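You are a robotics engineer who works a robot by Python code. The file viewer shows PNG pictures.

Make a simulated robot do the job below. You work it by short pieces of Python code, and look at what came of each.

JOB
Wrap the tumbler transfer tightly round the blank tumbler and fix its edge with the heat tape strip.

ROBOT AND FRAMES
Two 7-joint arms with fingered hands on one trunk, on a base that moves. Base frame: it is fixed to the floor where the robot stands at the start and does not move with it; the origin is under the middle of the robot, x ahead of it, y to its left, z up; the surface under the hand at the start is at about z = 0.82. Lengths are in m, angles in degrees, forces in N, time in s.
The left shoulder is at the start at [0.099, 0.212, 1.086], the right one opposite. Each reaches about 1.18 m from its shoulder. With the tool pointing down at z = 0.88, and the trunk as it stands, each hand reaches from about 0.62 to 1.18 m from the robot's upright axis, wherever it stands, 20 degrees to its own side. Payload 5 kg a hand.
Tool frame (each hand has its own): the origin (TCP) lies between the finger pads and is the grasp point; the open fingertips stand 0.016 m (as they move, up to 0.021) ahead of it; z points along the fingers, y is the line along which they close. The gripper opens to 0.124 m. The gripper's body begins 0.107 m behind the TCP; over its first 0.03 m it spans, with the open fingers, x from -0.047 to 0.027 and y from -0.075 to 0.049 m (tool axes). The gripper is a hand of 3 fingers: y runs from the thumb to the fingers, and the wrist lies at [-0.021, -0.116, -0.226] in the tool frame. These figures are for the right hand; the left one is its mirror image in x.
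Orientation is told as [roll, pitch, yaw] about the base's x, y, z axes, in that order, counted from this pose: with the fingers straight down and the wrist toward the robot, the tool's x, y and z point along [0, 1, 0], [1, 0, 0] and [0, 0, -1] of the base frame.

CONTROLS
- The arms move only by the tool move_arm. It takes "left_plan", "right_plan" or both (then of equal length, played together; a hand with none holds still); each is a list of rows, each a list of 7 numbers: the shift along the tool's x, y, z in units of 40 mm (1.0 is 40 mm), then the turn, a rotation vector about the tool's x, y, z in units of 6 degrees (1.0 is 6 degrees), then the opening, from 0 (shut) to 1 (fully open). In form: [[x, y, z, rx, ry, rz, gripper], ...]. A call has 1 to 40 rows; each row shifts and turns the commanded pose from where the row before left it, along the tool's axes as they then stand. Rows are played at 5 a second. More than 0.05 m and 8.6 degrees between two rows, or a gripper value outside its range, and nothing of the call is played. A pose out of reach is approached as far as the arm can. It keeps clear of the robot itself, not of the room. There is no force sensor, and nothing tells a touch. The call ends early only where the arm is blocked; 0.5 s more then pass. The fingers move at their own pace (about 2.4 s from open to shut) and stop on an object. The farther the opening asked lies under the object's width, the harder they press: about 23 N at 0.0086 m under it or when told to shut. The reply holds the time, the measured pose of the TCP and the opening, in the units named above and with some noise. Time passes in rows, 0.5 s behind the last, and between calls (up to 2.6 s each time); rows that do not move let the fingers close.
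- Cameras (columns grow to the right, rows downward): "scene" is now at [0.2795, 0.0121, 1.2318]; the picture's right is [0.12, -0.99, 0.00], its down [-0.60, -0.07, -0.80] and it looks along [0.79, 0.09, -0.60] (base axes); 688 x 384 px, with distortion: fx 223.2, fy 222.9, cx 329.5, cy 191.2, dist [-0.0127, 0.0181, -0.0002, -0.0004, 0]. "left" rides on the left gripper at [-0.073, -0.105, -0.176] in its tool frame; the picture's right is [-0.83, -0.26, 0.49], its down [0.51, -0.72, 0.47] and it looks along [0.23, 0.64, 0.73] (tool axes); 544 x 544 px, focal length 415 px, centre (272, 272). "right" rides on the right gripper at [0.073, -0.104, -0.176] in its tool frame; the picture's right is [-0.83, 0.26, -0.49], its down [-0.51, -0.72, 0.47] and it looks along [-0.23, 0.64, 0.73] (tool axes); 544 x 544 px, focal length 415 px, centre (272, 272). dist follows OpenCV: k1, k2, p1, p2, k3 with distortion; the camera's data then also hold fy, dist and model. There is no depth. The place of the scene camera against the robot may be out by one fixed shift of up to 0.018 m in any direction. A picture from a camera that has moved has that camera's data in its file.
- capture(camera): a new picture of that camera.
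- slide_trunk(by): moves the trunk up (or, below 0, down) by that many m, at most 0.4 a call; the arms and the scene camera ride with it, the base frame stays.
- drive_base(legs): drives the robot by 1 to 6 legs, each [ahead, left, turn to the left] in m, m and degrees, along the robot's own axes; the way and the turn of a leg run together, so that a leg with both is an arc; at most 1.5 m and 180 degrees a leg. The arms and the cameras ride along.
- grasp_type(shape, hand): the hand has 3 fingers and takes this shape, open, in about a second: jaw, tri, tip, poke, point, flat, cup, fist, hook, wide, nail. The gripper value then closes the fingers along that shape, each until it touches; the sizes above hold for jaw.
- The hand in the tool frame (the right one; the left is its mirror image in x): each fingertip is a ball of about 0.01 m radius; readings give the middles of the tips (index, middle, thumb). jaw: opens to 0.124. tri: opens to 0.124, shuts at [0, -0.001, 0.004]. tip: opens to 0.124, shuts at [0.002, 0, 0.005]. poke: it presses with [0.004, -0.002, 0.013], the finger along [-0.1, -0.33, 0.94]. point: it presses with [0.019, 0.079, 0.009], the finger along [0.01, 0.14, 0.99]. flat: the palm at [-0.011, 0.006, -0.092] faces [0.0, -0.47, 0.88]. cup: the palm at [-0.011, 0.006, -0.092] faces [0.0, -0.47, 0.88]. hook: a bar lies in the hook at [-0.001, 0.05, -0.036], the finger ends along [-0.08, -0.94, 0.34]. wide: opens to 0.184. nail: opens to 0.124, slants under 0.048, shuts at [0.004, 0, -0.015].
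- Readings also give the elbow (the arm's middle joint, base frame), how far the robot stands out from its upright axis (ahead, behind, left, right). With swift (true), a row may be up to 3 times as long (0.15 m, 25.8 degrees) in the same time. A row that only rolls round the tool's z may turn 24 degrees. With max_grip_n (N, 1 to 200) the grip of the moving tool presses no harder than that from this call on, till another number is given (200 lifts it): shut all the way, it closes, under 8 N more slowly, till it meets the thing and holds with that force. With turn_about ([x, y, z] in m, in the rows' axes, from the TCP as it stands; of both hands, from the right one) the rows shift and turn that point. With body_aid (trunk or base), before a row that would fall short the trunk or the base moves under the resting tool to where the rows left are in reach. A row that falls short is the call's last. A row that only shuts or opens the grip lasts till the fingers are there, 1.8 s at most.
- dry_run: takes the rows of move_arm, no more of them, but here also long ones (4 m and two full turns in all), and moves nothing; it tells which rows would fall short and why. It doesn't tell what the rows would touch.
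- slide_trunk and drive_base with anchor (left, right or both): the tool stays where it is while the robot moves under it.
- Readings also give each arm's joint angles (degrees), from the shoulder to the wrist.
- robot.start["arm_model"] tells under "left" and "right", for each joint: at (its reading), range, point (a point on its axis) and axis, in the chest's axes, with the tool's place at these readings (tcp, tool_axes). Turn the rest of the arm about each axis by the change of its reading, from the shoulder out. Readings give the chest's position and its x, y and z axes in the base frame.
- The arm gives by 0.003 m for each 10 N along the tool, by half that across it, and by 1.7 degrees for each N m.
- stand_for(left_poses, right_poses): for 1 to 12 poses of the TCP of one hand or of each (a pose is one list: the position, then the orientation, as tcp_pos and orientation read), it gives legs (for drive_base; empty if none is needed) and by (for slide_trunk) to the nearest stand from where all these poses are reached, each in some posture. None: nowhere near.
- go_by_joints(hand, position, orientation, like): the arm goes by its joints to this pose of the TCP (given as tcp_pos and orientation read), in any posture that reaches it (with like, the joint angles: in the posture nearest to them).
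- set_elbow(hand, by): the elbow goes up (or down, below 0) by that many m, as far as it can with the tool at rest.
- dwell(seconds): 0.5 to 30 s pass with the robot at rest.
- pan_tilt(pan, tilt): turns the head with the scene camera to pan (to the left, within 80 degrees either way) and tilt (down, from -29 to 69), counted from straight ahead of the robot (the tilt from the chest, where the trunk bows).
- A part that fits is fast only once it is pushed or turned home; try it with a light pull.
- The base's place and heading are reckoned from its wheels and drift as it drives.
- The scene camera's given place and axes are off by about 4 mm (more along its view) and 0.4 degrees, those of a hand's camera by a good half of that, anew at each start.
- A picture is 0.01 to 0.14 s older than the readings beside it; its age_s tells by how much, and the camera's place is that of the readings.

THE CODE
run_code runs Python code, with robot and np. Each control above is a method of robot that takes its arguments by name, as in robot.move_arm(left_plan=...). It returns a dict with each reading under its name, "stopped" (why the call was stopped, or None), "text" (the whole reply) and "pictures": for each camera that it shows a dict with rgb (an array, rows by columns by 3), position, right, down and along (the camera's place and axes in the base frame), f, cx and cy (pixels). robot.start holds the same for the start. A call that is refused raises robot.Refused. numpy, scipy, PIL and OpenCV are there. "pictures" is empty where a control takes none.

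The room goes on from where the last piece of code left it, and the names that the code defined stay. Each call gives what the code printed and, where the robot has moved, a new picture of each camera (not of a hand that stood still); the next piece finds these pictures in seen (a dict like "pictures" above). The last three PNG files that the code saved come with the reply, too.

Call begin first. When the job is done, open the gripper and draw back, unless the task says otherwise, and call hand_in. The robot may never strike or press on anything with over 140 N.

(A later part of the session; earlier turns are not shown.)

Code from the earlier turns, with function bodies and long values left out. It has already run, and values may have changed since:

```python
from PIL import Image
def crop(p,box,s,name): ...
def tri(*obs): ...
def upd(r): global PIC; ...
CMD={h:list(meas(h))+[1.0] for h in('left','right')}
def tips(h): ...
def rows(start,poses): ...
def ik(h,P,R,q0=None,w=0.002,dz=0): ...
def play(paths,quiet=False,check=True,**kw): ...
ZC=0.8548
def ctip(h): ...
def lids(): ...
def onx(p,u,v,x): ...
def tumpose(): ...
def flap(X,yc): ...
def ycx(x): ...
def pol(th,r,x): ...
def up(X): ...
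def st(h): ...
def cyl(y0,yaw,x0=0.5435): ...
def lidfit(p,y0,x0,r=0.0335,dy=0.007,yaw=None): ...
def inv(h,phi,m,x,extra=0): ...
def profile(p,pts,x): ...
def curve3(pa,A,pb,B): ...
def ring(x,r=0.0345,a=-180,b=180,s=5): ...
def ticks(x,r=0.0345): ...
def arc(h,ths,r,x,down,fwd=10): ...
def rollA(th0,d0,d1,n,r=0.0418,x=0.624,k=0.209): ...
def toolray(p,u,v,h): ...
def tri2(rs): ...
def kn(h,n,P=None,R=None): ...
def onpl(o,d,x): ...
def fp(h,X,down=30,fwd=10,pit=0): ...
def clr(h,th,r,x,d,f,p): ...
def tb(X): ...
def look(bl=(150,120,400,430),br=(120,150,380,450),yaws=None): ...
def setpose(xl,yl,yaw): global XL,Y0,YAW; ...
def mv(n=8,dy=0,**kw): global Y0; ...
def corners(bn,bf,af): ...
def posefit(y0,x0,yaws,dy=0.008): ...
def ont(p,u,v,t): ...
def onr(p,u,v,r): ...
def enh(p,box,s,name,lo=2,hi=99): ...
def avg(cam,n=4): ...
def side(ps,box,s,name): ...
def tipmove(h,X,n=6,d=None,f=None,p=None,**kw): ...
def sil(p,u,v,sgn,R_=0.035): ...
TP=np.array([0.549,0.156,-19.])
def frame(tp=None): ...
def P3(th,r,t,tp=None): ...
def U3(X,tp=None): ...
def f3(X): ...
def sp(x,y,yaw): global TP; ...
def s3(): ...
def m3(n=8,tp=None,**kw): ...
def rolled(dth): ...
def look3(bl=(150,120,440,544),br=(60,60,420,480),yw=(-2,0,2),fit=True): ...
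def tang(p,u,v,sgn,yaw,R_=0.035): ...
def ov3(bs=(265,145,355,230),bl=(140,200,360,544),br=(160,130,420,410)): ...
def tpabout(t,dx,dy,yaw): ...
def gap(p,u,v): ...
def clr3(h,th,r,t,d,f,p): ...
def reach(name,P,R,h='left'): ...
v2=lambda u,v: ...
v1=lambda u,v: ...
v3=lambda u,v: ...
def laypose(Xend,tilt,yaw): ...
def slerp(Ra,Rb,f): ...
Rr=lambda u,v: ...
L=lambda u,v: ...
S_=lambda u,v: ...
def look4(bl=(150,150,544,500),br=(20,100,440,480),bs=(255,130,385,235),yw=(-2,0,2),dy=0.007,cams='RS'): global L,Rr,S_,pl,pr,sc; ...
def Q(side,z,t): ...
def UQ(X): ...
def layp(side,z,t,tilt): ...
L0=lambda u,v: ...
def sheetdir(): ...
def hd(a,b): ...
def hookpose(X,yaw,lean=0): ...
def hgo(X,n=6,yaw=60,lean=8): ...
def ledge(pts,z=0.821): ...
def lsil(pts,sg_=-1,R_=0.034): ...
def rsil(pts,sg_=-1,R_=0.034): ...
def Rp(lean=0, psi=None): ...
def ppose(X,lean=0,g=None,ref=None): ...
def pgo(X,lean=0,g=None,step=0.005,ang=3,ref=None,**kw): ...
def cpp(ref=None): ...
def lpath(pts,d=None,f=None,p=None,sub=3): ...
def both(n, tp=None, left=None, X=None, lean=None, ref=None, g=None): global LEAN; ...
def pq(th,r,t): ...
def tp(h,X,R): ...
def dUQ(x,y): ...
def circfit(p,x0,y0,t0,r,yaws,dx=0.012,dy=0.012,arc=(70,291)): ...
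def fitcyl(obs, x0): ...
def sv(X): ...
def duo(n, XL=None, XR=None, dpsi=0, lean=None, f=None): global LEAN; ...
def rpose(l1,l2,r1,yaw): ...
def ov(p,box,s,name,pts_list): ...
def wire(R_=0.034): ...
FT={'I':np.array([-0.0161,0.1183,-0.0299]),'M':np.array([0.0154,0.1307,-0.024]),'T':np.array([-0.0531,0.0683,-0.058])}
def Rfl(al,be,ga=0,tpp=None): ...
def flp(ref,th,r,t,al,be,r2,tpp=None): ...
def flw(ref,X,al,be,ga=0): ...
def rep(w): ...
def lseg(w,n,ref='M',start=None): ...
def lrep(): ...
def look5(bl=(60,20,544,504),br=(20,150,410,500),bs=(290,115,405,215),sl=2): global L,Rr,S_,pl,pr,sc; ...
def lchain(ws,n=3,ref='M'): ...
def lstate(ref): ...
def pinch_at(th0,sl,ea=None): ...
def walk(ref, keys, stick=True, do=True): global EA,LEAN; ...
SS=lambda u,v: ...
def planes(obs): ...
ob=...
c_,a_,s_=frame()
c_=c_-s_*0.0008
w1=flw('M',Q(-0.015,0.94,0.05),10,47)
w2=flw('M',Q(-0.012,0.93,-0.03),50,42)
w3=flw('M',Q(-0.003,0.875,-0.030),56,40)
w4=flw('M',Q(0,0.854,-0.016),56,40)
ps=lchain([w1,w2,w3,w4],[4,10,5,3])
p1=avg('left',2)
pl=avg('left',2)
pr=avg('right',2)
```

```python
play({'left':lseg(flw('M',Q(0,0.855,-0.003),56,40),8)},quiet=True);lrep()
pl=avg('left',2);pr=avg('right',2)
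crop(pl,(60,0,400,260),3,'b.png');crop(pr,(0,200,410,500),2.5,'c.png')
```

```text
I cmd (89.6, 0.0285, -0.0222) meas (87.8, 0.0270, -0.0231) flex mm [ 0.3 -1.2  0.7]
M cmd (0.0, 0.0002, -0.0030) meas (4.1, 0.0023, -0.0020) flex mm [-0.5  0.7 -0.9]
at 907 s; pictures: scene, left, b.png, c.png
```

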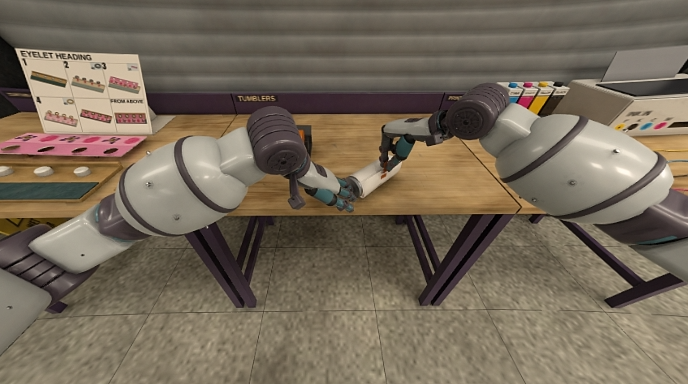

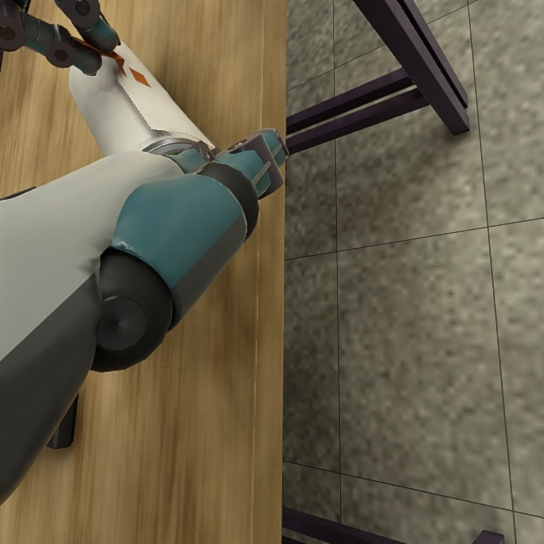

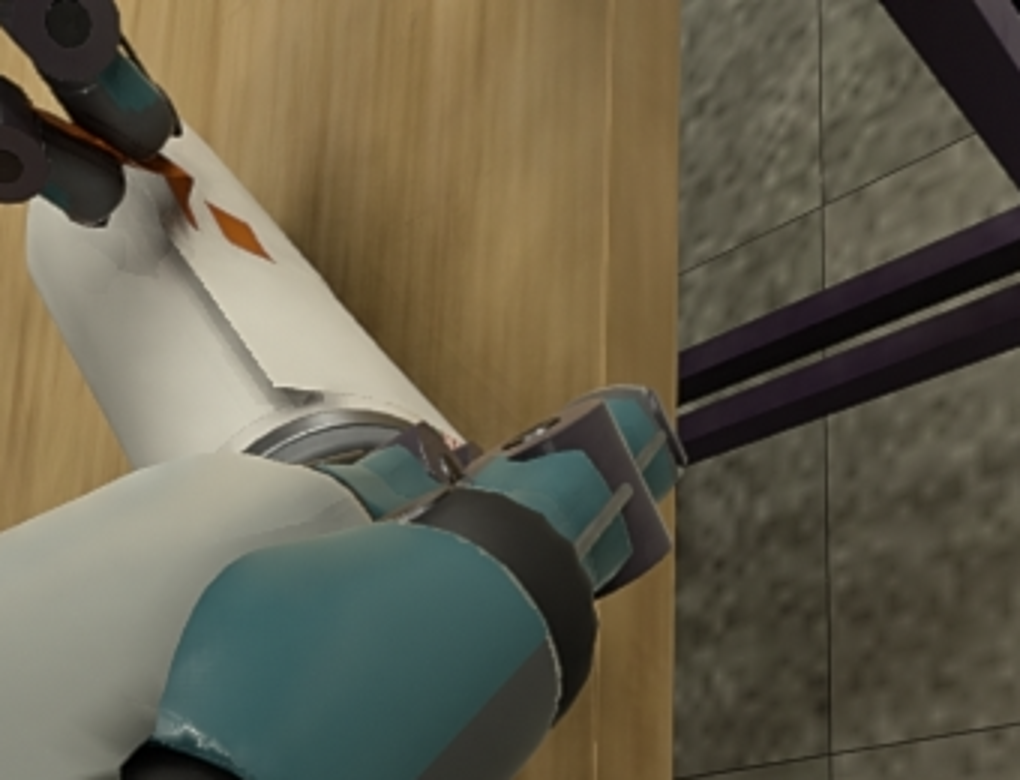

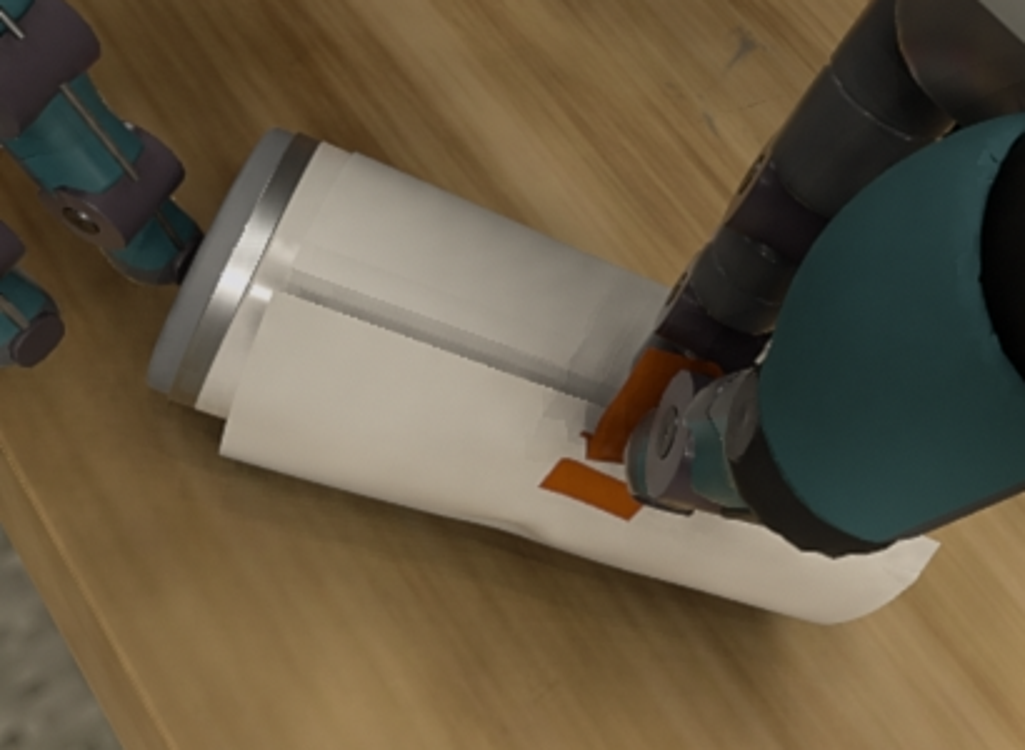

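```python
play({'left':lseg(flw('M',Q(0,0.855,0.003),56,40),5)},quiet=True)
pr=avg('right',2);crop(pr,(0,200,410,500),2.5,'a.png')
c_,a_,s_=frame();n=14
Ls=lseg(flw('M',Q(0,0.855,0.028),56,40),n);x0=cpp()
Rs=[[CMD['right'][0]+a_*0.028*(i+1)/n,CMD['right'][1],CMD['right'][2]] for i in range(n)]
play({'left':Ls,'right':Rs},quiet=True);lrep()
play({'left':lseg(flw('M',Q(0,0.856,0.015),56,40),3)},quiet=True)
look5(bl=(60,0,400,260),br=(20,200,410,500),bs=(330,120,430,200),sl=3)
```

```text
I cmd (89.6, 0.0285, 0.0088) meas (94.1, 0.0261, 0.0094) flex mm [ 0.3 -1.2  0.7]
M cmd (0.0, 0.0002, 0.0280) meas (-148.1, 0.0017, 0.0296) flex mm [-0.8  0.   0.1]
at 912 s; pictures: scene, right, left, a.png, b.png, c.png
```

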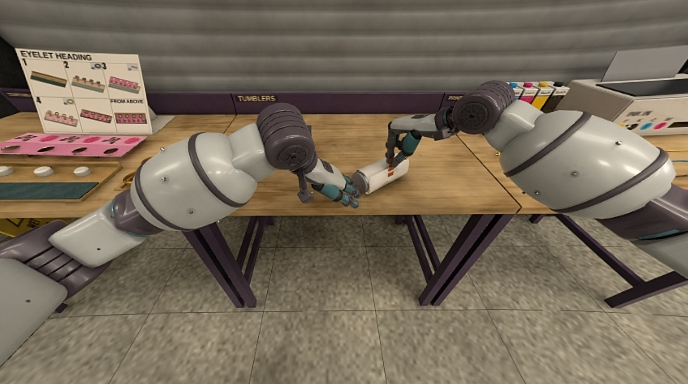

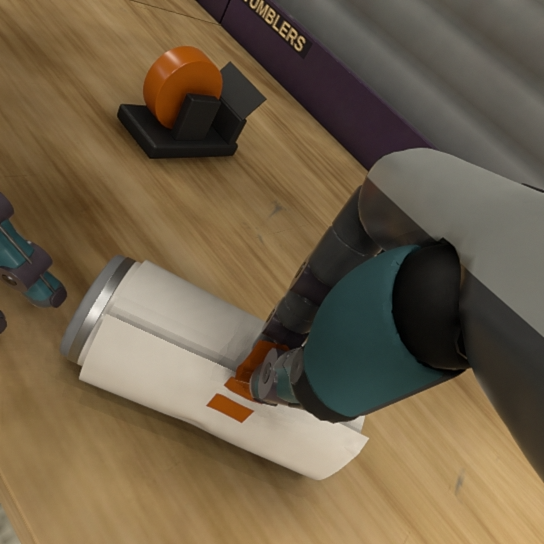

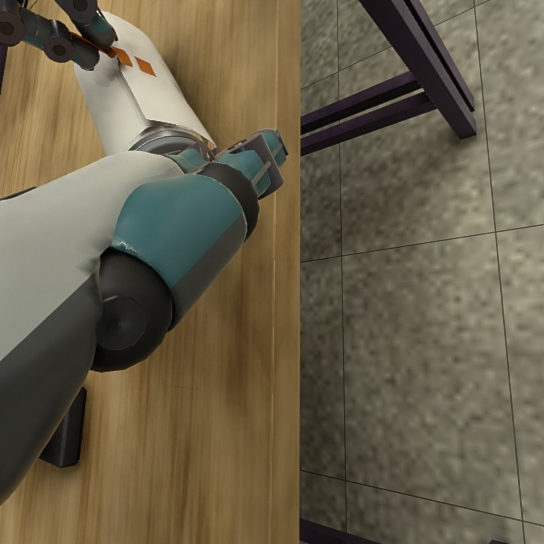

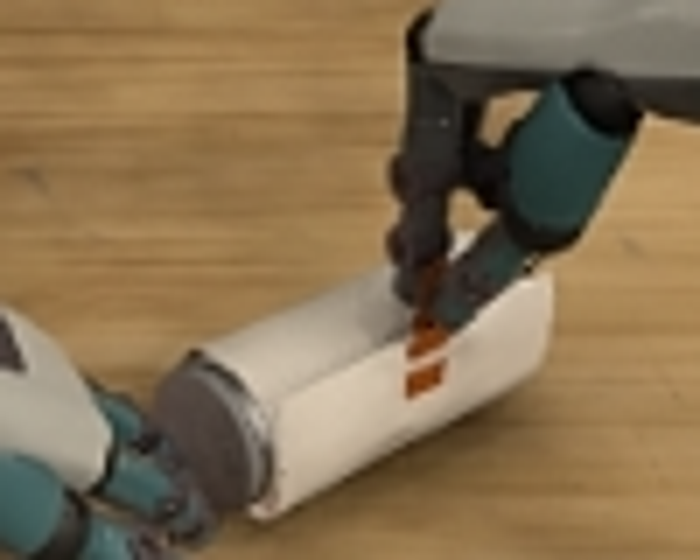

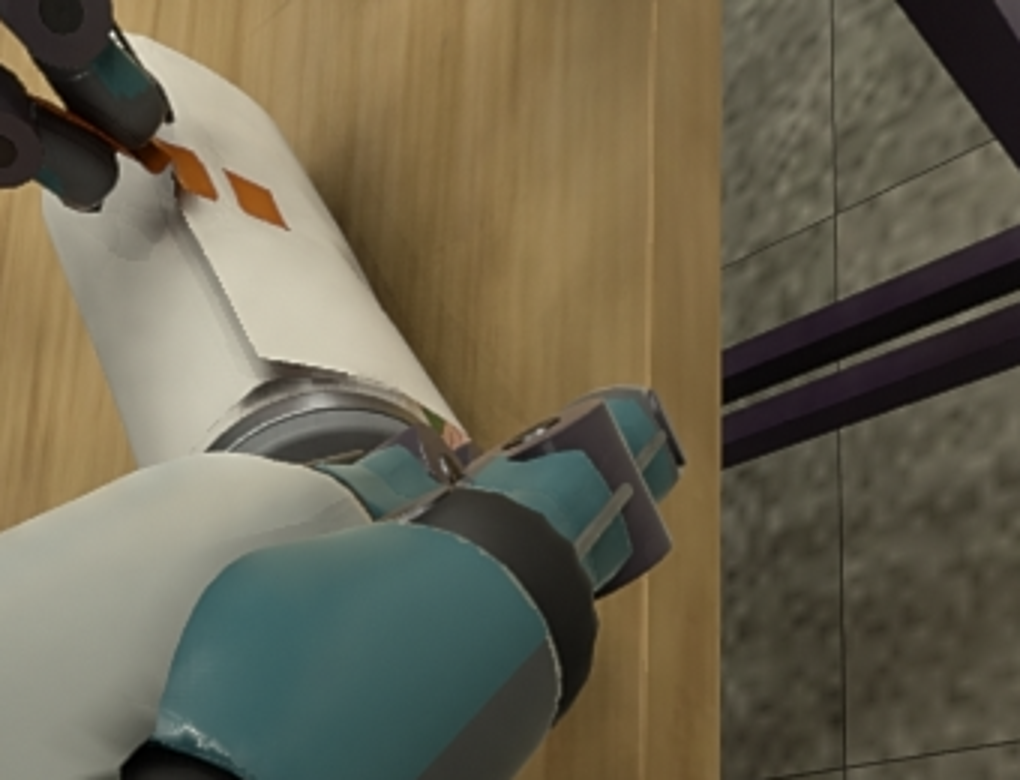

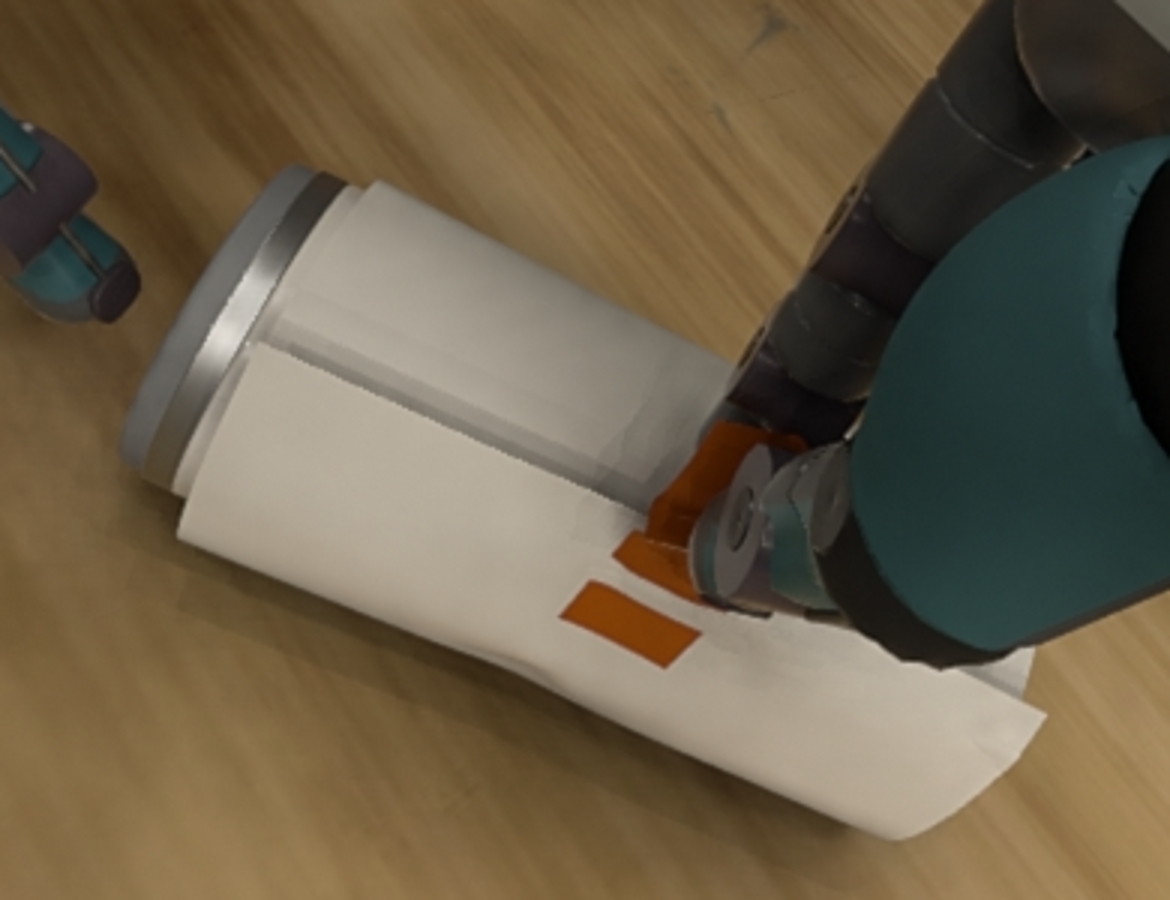

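```python
for yw in (-52,):
    sp(TP[0],TP[1],TP[2])
    p1=tang(*Rr(348,184),-1,yw,0.034);p3=tang(*Rr(172,491),1,yw,0.034);print(p1,p3)
    q1=tang(*Rr(385,181),-1,yw,0.0345);q2=tang(*Rr(730,363),-1,yw,0.0345);print('A left',q1,q2,hd(q1,q2))
    q1=tang(*Rr(180,539),1,yw,0.0345);q2=tang(*Rr(885,836),1,yw,0.0345);print('B right',q1,q2,hd(q1,q2))
    q1=tang(*L(138,465),-1,yw,0.0345);q2=tang(*L(48,228),-1,yw,0.0345);print('L left',q1,q2,hd(q1,q2))
    q1=tang(*L(462,428),1,yw,0.0345);q2=tang(*L(265,112),1,yw,0.0345);print('L right',q1,q2,hd(q1,q2))
print(cpp())
X,e=tri(L(262,357),Rr(256,343));print('B near corner',X.round(4),e)
X,e=tri(L(288,230),Rr(560,616));print('tape end near',X.round(4),e)
X,e=tri(L(128,35),Rr(1046,714));print('B far corner',X.round(4),e)
```

```text
[ 0.6657 -0.0128] [ 0.6637 -0.0101]
A left [ 0.6731 -0.0149] [ 0.7193 -0.0844] -56.4
B right [ 0.6608 -0.0193] [ 0.7506 -0.1471] -54.9
L left [ 0.6949 -0.0484] [ 0.7678 -0.1514] -54.7
L right [ 0.656  -0.0116] [ 0.7526 -0.1481] -54.7
[ 0.6946 -0.0952  0.9068]
B near corner [ 0.6422 -0.0311  0.8902] [0.0002, 0.0002]
tape end near [ 0.6767 -0.0926  0.8641] [0.0, 0.0]
B far corner [ 0.7331 -0.1654  0.8877] [0.0032, 0.0032]
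at 912 s; pictures: none, as the robot has not moved
```

```python
sp(0.6578,-0.0017,-55.0)
print(UQ(cpp()),UQ(CMD['left'][0]+CMD['left'][1]@FT['M']),lstate('M')['al'])
ws=[flw('M',Q(-0.004,0.875,-0.032),62,40),flw('M',Q(-0.012,0.93,-0.03),55,42),flw('M',Q(-0.03,0.925,0.05),10,46),flp('M',-30,0.056,0.068,0,46,0.056)]
for w in ws+[flp('M',15,0.038,0.068,0,46,0.038)]: rep(w)
ps=lchain(ws,[3,5,12,5])
print(robot.dry_run(left_plan=rows(CMD['left'],ps))['text'])
for X,ln in (((0.026,0.052,0.098),-12),((0.068,0.014,0.105),-35),((0.083,0.012,0.105),-35),((0.0,0.045,0.098),-12)):
    w=ppose(Q(X[0],ZC+X[1],X[2]),ln);print(ik('right',w[0],w[1])[:3],UQ(w[0]+w[1]@[-0.021,-0.116,-0.226]))
```

```text
(side 0.0235 z 0.9068 t 0.0977) (side 0.0087 z 0.8560 t -0.0258) 65.89999999999999
I(52.5, 0.0332, -0.0481) M(-11.2, 0.0206, -0.0320) T(53.6, 0.0795, -0.0982) f [-0.02  0.81 -0.59] wr (side 0.0200 z 1.1161 t -0.2394) cam (side 0.0970 z 1.0426 t -0.2515) (array([ 92.,  37., -56., 119.,  57., -89.,   1.]), np.float64(0.0), np.float64(0.0))
I(12.1, 0.0769, -0.0497) M(-9.1, 0.0762, -0.0300) T(25.0, 0.1137, -0.1033) f [ 0.06  0.79 -0.61] wr (side -0.0085 z 1.1769 t -0.2318) cam (side 0.0649 z 1.1026 t -0.2553) (array([ 97.,  36., -53., 115.,  65., -92.,  -8.]), np.float64(0.0), np.float64(0.0))
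I(-18.9, 0.0742, 0.0162) M(-23.1, 0.0763, 0.0500) T(-20.5, 0.1066, -0.0439) f [ 0.56  0.5  -0.66] wr (side -0.1529 z 1.1827 t -0.0921) cam (side -0.1228 z 1.1070 t -0.1615) (array([104.,  20., -52.,  79.,  76., -93., -70.]), np.float64(0.0), np.float64(0.0))
I(-30.0, 0.0560, 0.0336) M(-30.0, 0.0560, 0.0680) T(-33.4, 0.0936, -0.0231) f [ 0.64  0.4  -0.66] wr (side -0.1737 z 1.1610 t -0.0506) cam (side -0.1561 z 1.0853 t -0.1242) (array([104.,  15., -52.,  69.,  77., -94., -84.]), np.float64(0.0), np.float64(0.0))
I(15.0, 0.0380, 0.0336) M(15.0, 0.0380, 0.0680) T(-11.7, 0.0677, -0.0231) f [ 0.64  0.4  -0.66] wr (side -0.1359 z 1.1492 t -0.0506) cam (side -0.1183 z 1.0735 t -0.1242) (array([102.,  16., -53.,  75.,  77., -93., -80.]), np.float64(0.0), np.float64(0.0))
every row is in reach
left fingertips at the last pose, as now bent (base frame): [[0.684, 0.088, 0.904], [0.694, 0.055, 0.903], [0.691, 0.147, 0.935]]
(array([ 86.,  50., -46., 112.,  52., -66.,  30.]), np.float64(0.0), np.float64(0.0)) (side 0.1873 z 1.1090 t 0.0903)
(array([ 54.,  52., -23., 119.,  41., -39.,  28.]), np.float64(0.0), np.float64(0.0)) (side 0.2955 z 0.9919 t 0.0973)
(array([ 51.,  53., -20., 121.,  41., -39.,  27.]), np.float64(0.0), np.float64(0.0)) (side 0.3105 z 0.9899 t 0.0973)
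(array([ 87.,  47., -47., 108.,  51., -66.,  30.]), np.float64(0.0), np.float64(0.0)) (side 0.1613 z 1.1020 t 0.0903)
at 912 s; pictures: scene
```

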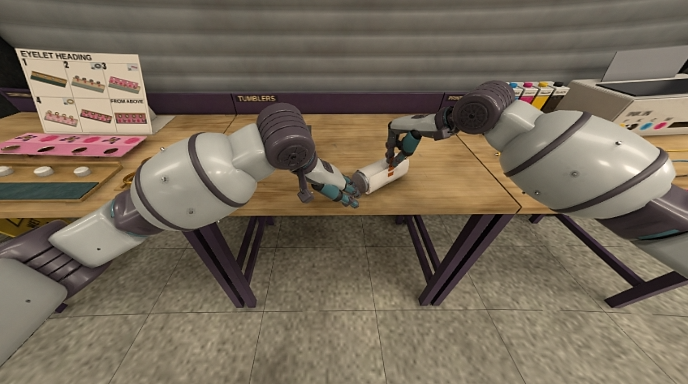

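```python
play({'left':ps},quiet=True);lrep()
look5(bl=(100,0,400,300),br=(20,200,410,500),bs=(330,120,430,200),sl=3)
```

```text
I cmd (-30.0, 0.0560, 0.0336) meas (-31.4, 0.0592, 0.0358) flex mm [ 0.3 -1.2  0.7]
M cmd (-30.0, 0.0560, 0.0680) meas (-30.9, 0.0571, 0.0710) flex mm [0.2 0.8 1.4]
at 918 s; pictures: scene, left, a.png, b.png, c.png
```

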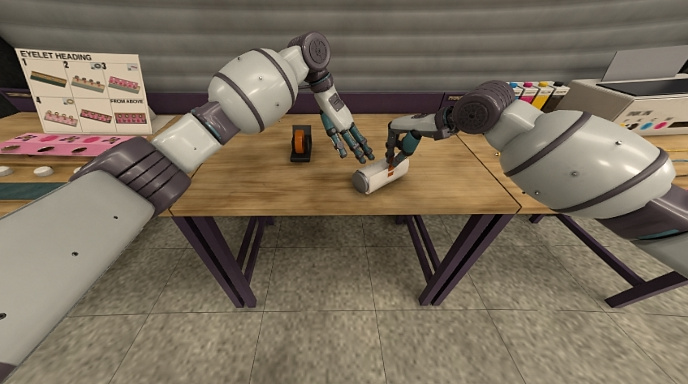

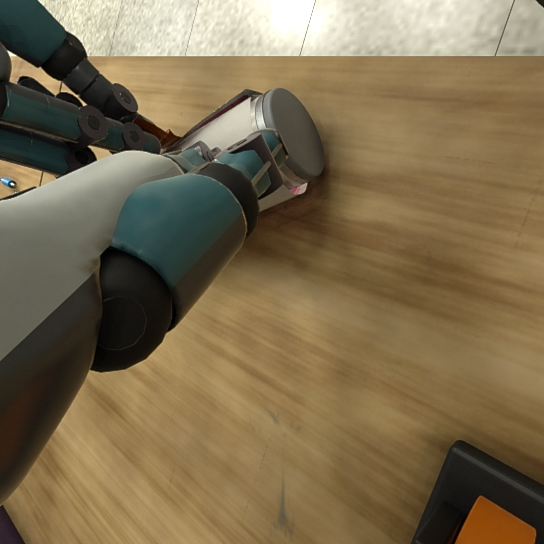

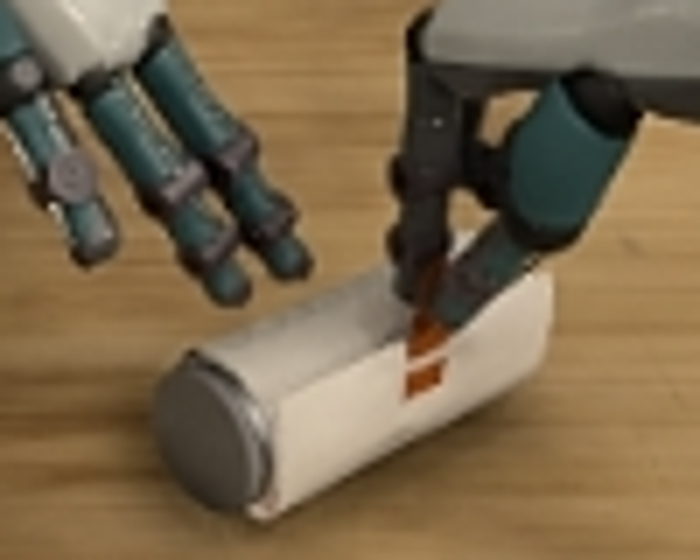

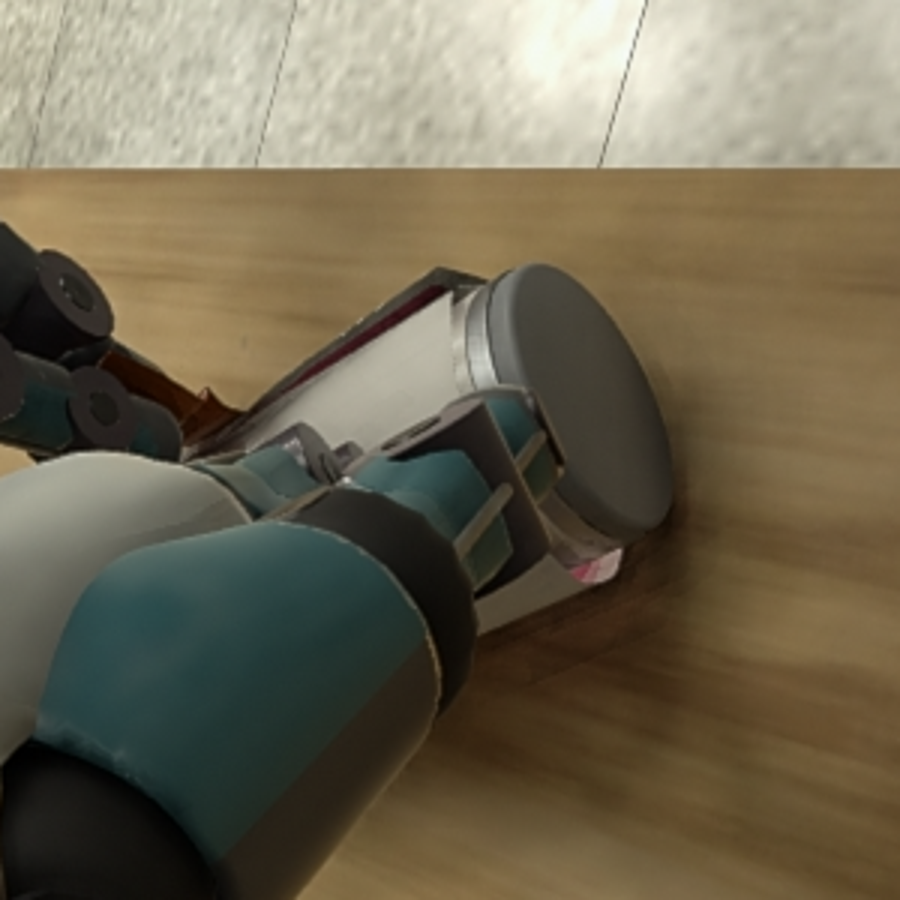

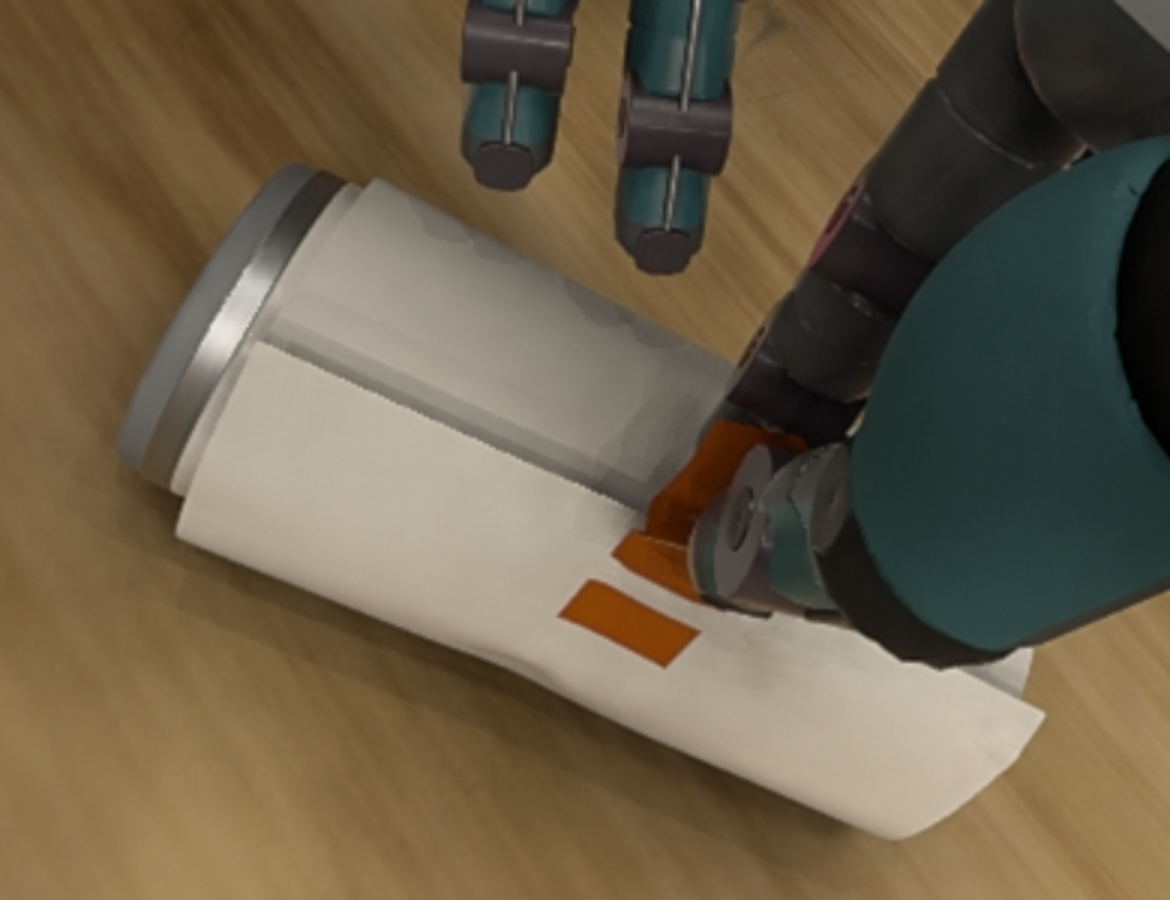

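```python
EA=96.0
walk('M',[dict(n=2,th=-27,r=0.0465,r2=0.0465,stick=False),dict(n=3,th=-15,r=0.044,r2=0.044,P=(0.031,0.052,0.097),stick=False),dict(n=1,th=-12,r=0.041,r2=0.041,stick=False),dict(n=7,th=14,r=0.0395,r2=0.0395,P=(0.054,0.033,0.098),lean=-28)])
print([UQ(x) for x in tips('right')])
look5(bl=(100,0,400,300),br=(20,150,410,480),bs=(330,120,430,210),sl=3)
```

```text
EA 96.0 -> 128.4, Lf(M) 68.9 mm, pinch [0.054 0.033 0.098]
I cmd (14.0, 0.0395, 0.0336) meas (13.2, 0.0441, 0.0346) flex mm [ 0.   1.1 -1. ]
M cmd (14.0, 0.0395, 0.0680) meas (14.2, 0.0441, 0.0687) flex mm [-0.6  1.8 -1. ]
['(side 0.0491 z 0.8908 t 0.0968)', '(side 0.0931 z 0.9531 t 0.1118)', '(side 0.0641 z 0.8834 t 0.0990)']
at 921 s; pictures: scene, right, left, a.png, b.png, c.png
```

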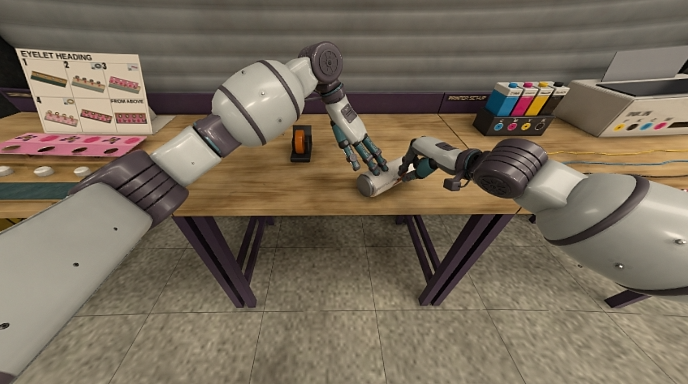

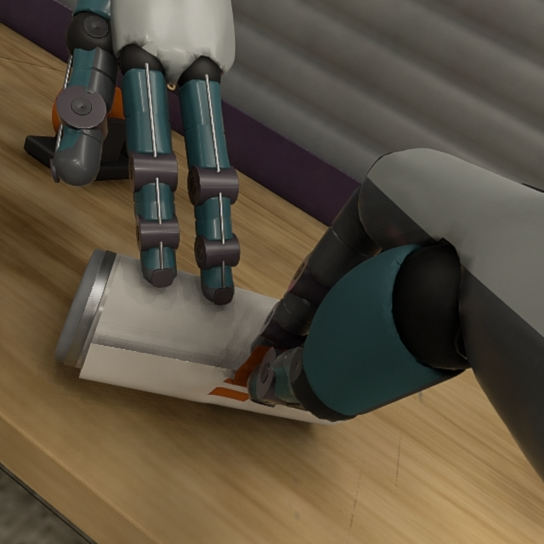

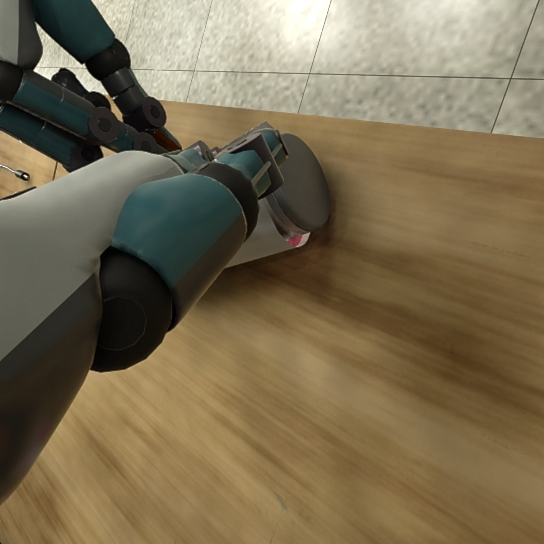

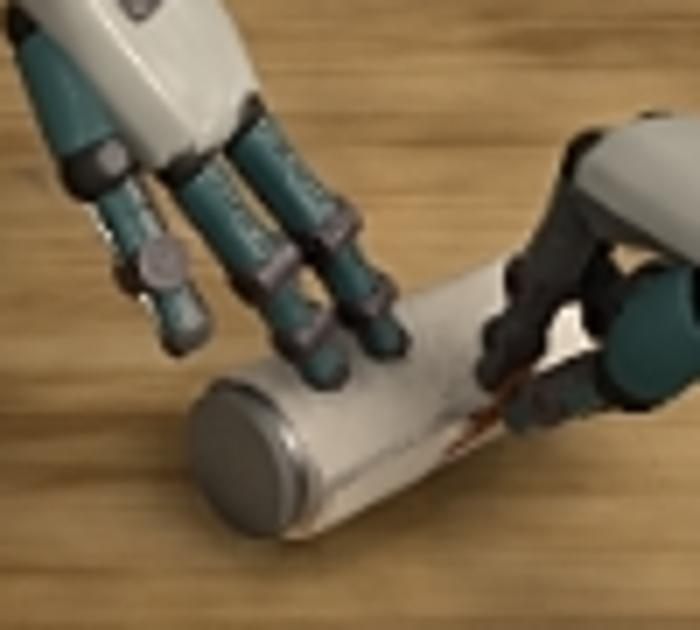

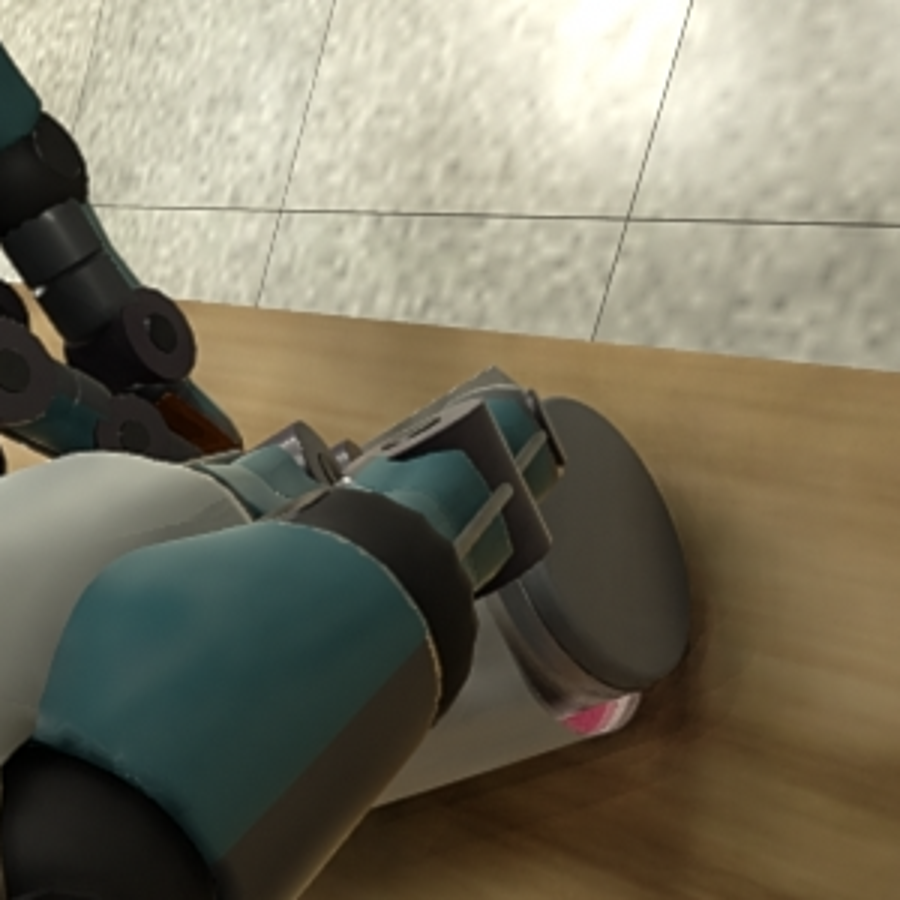

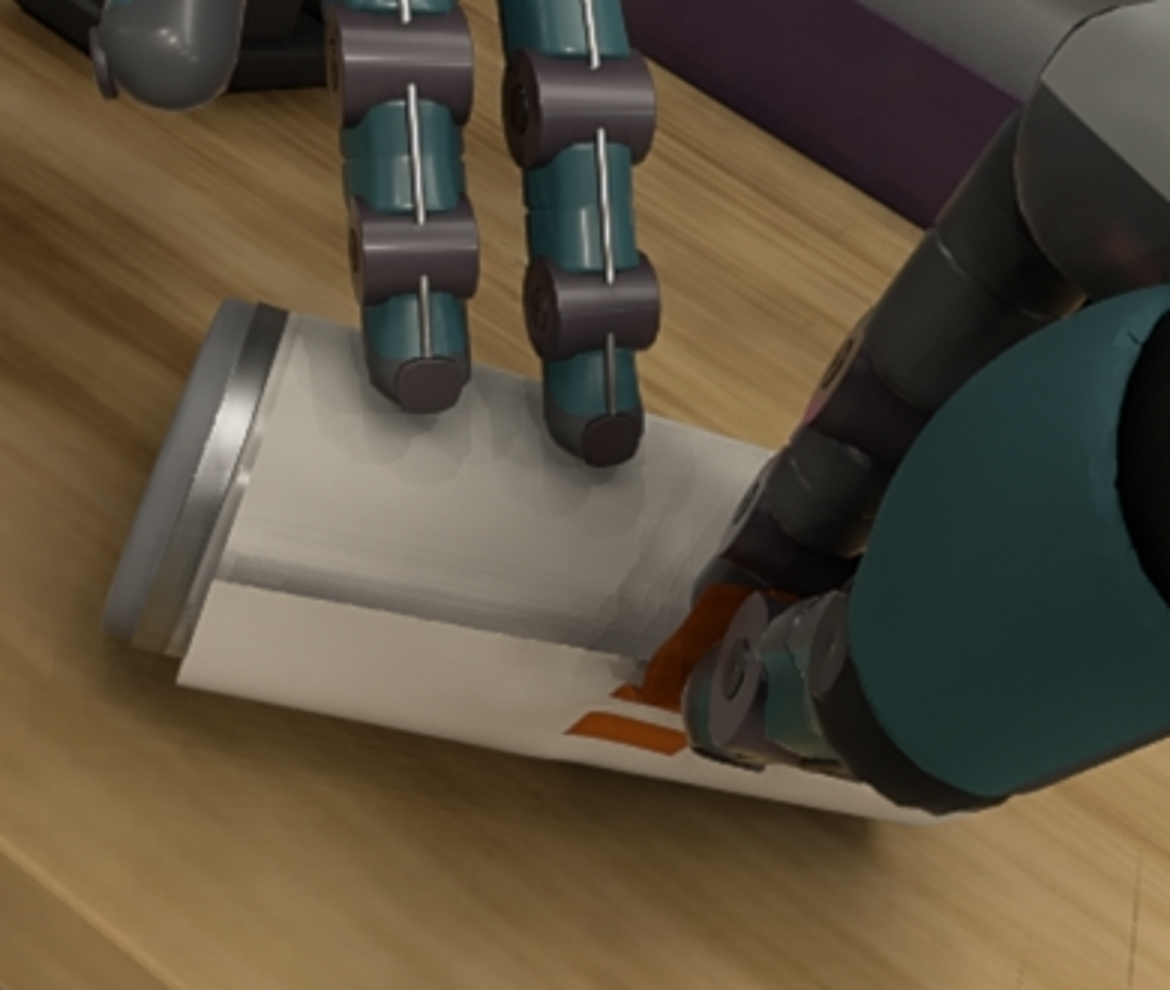

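```python
print(TP)
print('body',rsil([(291,312),(298,315)])[1],rsil([(166,652),(180,656)],1)[1])
print('A left sil',rsil([(305,316),(770,451)],R_=0.0345))
print('B right sil',rsil([(180,684),(520,757)],1,0.0345),rsil([(600,768),(900,820)],1,0.0345))
print('L left bulge',lsil([(378,805),(605,734)],-1,0.0345),'body',lsil([(565,716),(640,692)],-1))
X,e=tri(L(494,367),Rr(214,580));print('B near corner',UQ(X),f3(X),e)
upd(robot.dwell(seconds=4));lrep()
look5(bl=(100,0,400,300),br=(20,150,410,480),bs=(330,120,430,210),sl=3)
```

```text
[  0.6418  -0.0129 -55.    ]
body (side 0.0033 z 0.8548 t 0.0137) (side 0.0028 z 0.8548 t 0.0111)
A left sil (-53.6, '(side 0.0042 z 0.8548 t 0.0164)', '(side 0.0016 z 0.8548 t 0.1220)')
B right sil (-57.8, '(side 0.0091 z 0.8548 t 0.0147)', '(side 0.0123 z 0.8548 t 0.0796)') (-54.8, '(side 0.0115 z 0.8548 t 0.0971)', '(side 0.0112 z 0.8548 t 0.1722)')
L left bulge (120.9, '(side -0.0008 z 0.8548 t 0.0943)', '(side -0.0061 z 0.8548 t 0.0202)') body (120.5, '(side 0.0013 z 0.8548 t 0.0305)', '(side -0.0004 z 0.8548 t 0.0090)')
B near corner (side 0.0459 z 0.8674 t 0.0135) (74.7, 0.0476, 0.0135) [0.0007, 0.0007]
I cmd (14.0, 0.0395, 0.0336) meas (13.9, 0.0412, 0.0348) flex mm [-1.   0.8 -0.6]
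M cmd (14.0, 0.0395, 0.0680) meas (12.7, 0.0419, 0.0694) flex mm [-0.4  0.  -0.9]
at 928 s; pictures: scene, left, a.png, b.png, c.png
```

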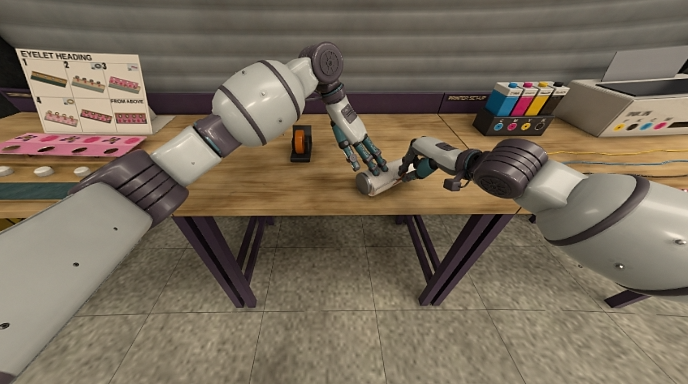

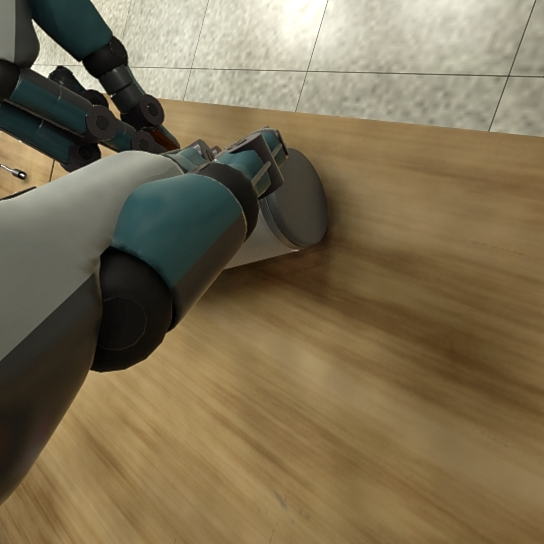

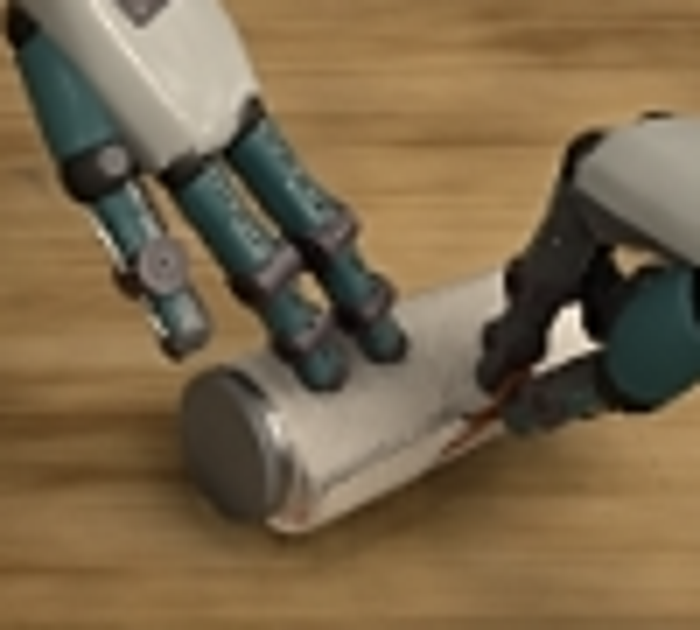

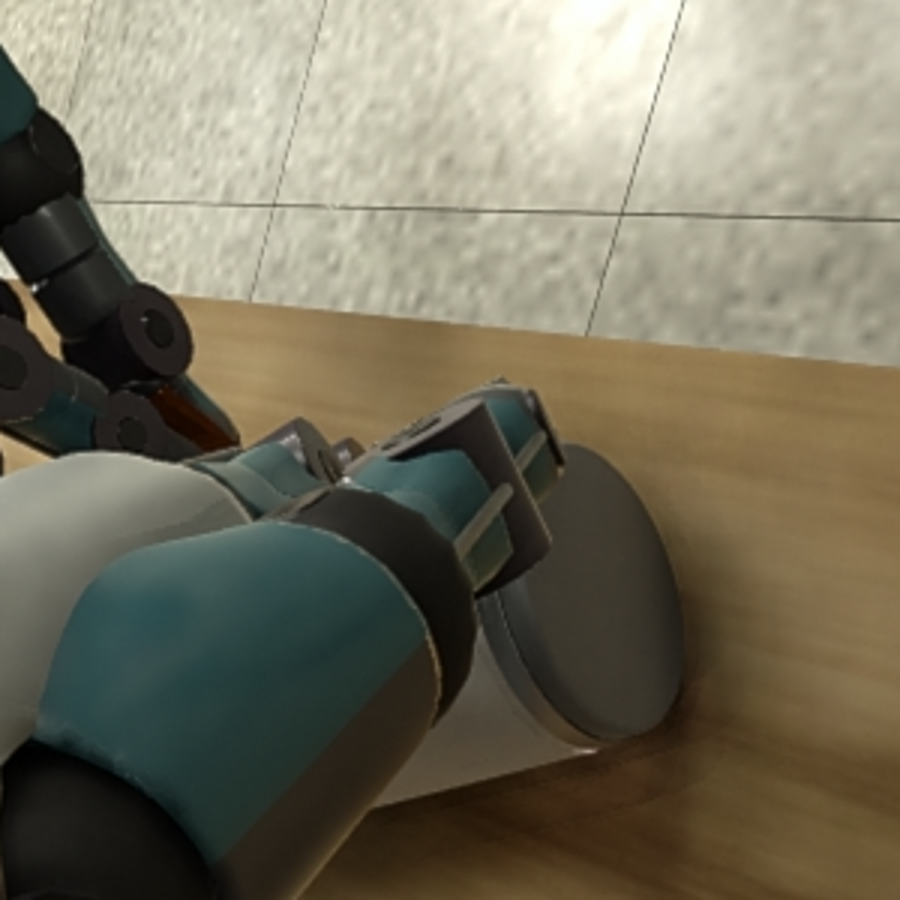

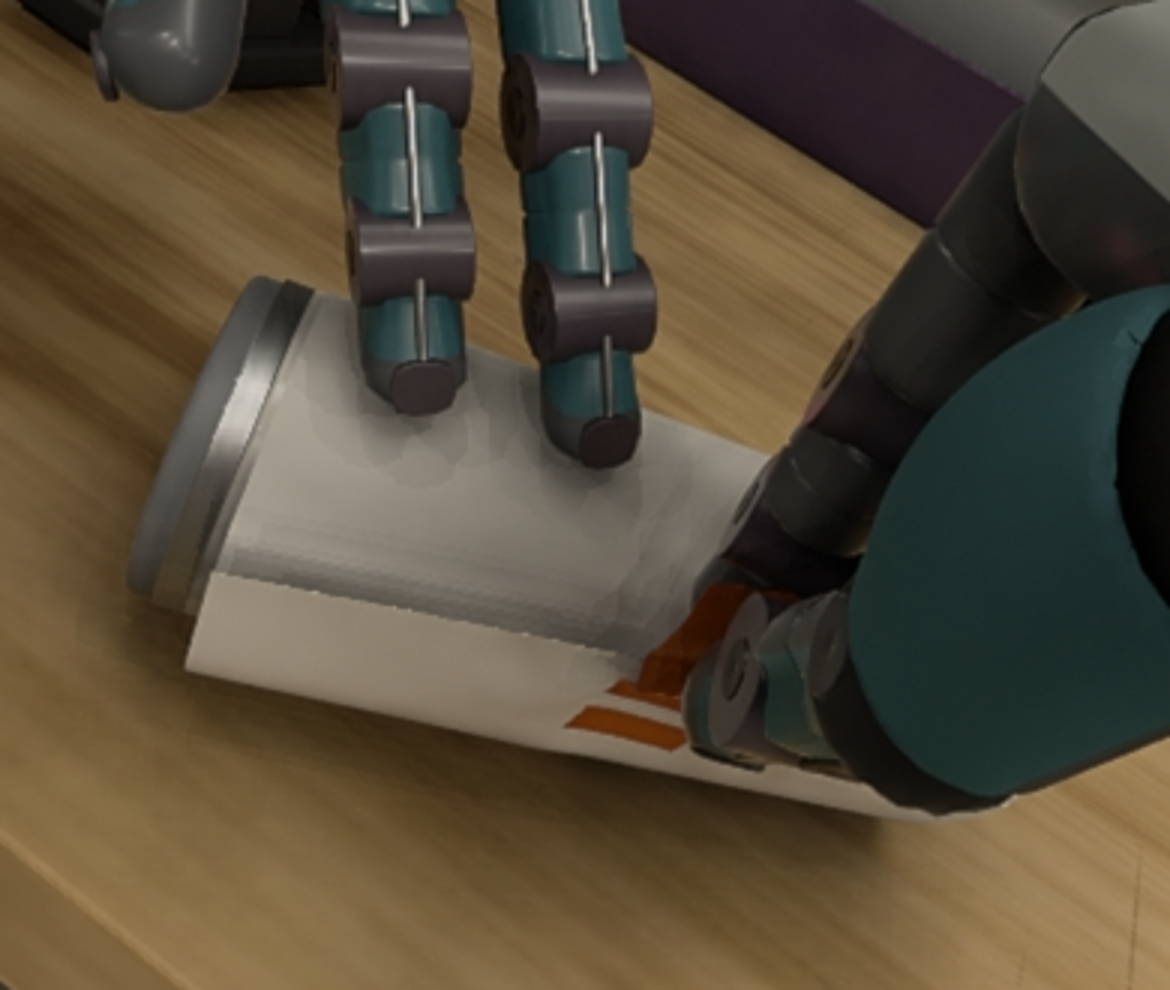

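```python
print('body',rsil([(314,290),(322,294)])[1],rsil([(185,611),(194,614)],1)[1])
print('A left sil',rsil([(330,296),(768,456)],R_=0.0345))
print('B right sil',rsil([(188,668),(540,747)],1,0.0345),rsil([(600,757),(900,817)],1,0.0345))
print('L left',lsil([(378,806),(590,753)],-1,0.0345))
X,e=tri(L(502,378),Rr(212,573));print('B near corner',UQ(X),f3(X),e)
X,e=tri(S_(443,455),Rr(565,725));print('tape end',UQ(X),f3(X),e)
print(planes([(Rr(314,290),-1,.034),(Rr(185,611),1,.034),(Rr(768,456),-1,.0345),(L(378,806),-1,.0345),(L(590,753),-1,.0345),(S_(410,305),-1,.0345),(S_(495,270),-1,.0345)]))
```

```text
body (side -0.0056 z 0.8548 t 0.0167) (side -0.0076 z 0.8548 t 0.0123)
A left sil (-60.9, '(side -0.0042 z 0.8548 t 0.0198)', '(side 0.0061 z 0.8548 t 0.1190)')
B right sil (-58.1, '(side 0.0059 z 0.8548 t 0.0152)', '(side 0.0095 z 0.8548 t 0.0833)') (-56.3, '(side 0.0093 z 0.8548 t 0.0966)', '(side 0.0109 z 0.8548 t 0.1709)')
L left (118.4, '(side -0.0016 z 0.8548 t 0.0941)', '(side -0.0096 z 0.8548 t 0.0250)')
B near corner (side 0.0428 z 0.8649 t 0.0131) (76.7, 0.0440, 0.0131) [0.001, 0.001]
tape end (side 0.0474 z 0.8529 t 0.0793) (92.3, 0.0475, 0.0793) [0.0016, 0.0016]
(array([-11.8,  -2.4,   9.4,  -3.1]), array([ 0.1, -0.1,  1. ,  0.5, -0.1, -1.9,  0.5]))
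at 928 s; pictures: none, as the robot has not moved
```

```python
c_,a_,s_=frame();c_=c_-s_*0.0078+a_*0.003;sp(c_[0],c_[1],-61.0);EA=122.0
S=lstate('M');print(S,UQ(cpp()))
walk('M',[dict(n=5,r=0.0375,r2=0.0385,P=(0.063,0.014,0.103),lean=-38,stick=False),dict(n=6,P=(0.081,0.011,0.107),stick=False)])
print([UQ(x) for x in tips('right')])
look5(bl=(60,0,400,300),br=(20,150,410,480),bs=(335,125,435,210),sl=3)
```

```text
{'th': np.float64(15.27425757924959), 'r': np.float64(0.03973011258670463), 't': np.float64(0.06645811030954978), 'al': np.float64(5.999999999999986), 'be': np.float64(45.99999999999987), 'r2': np.float64(0.040823684907904924)} (side 0.0515 z 0.8878 t 0.1009)
EA 122.0 -> 122.0, Lf(M) 64.3 mm, pinch [0.081 0.011 0.107]
I cmd (20.5, 0.0385, 0.0323) meas (17.9, 0.0425, 0.0327) flex mm [-1.   0.8 -0.6]
M cmd (15.3, 0.0375, 0.0665) meas (12.8, 0.0420, 0.0680) flex mm [ 0.1  1.2 -0.7]
['(side 0.0784 z 0.8707 t 0.1052)', '(side 0.1312 z 0.9231 t 0.1212)', '(side 0.0910 z 0.8599 t 0.1078)']
at 931 s; pictures: scene, right, a.png, b.png, c.png
```

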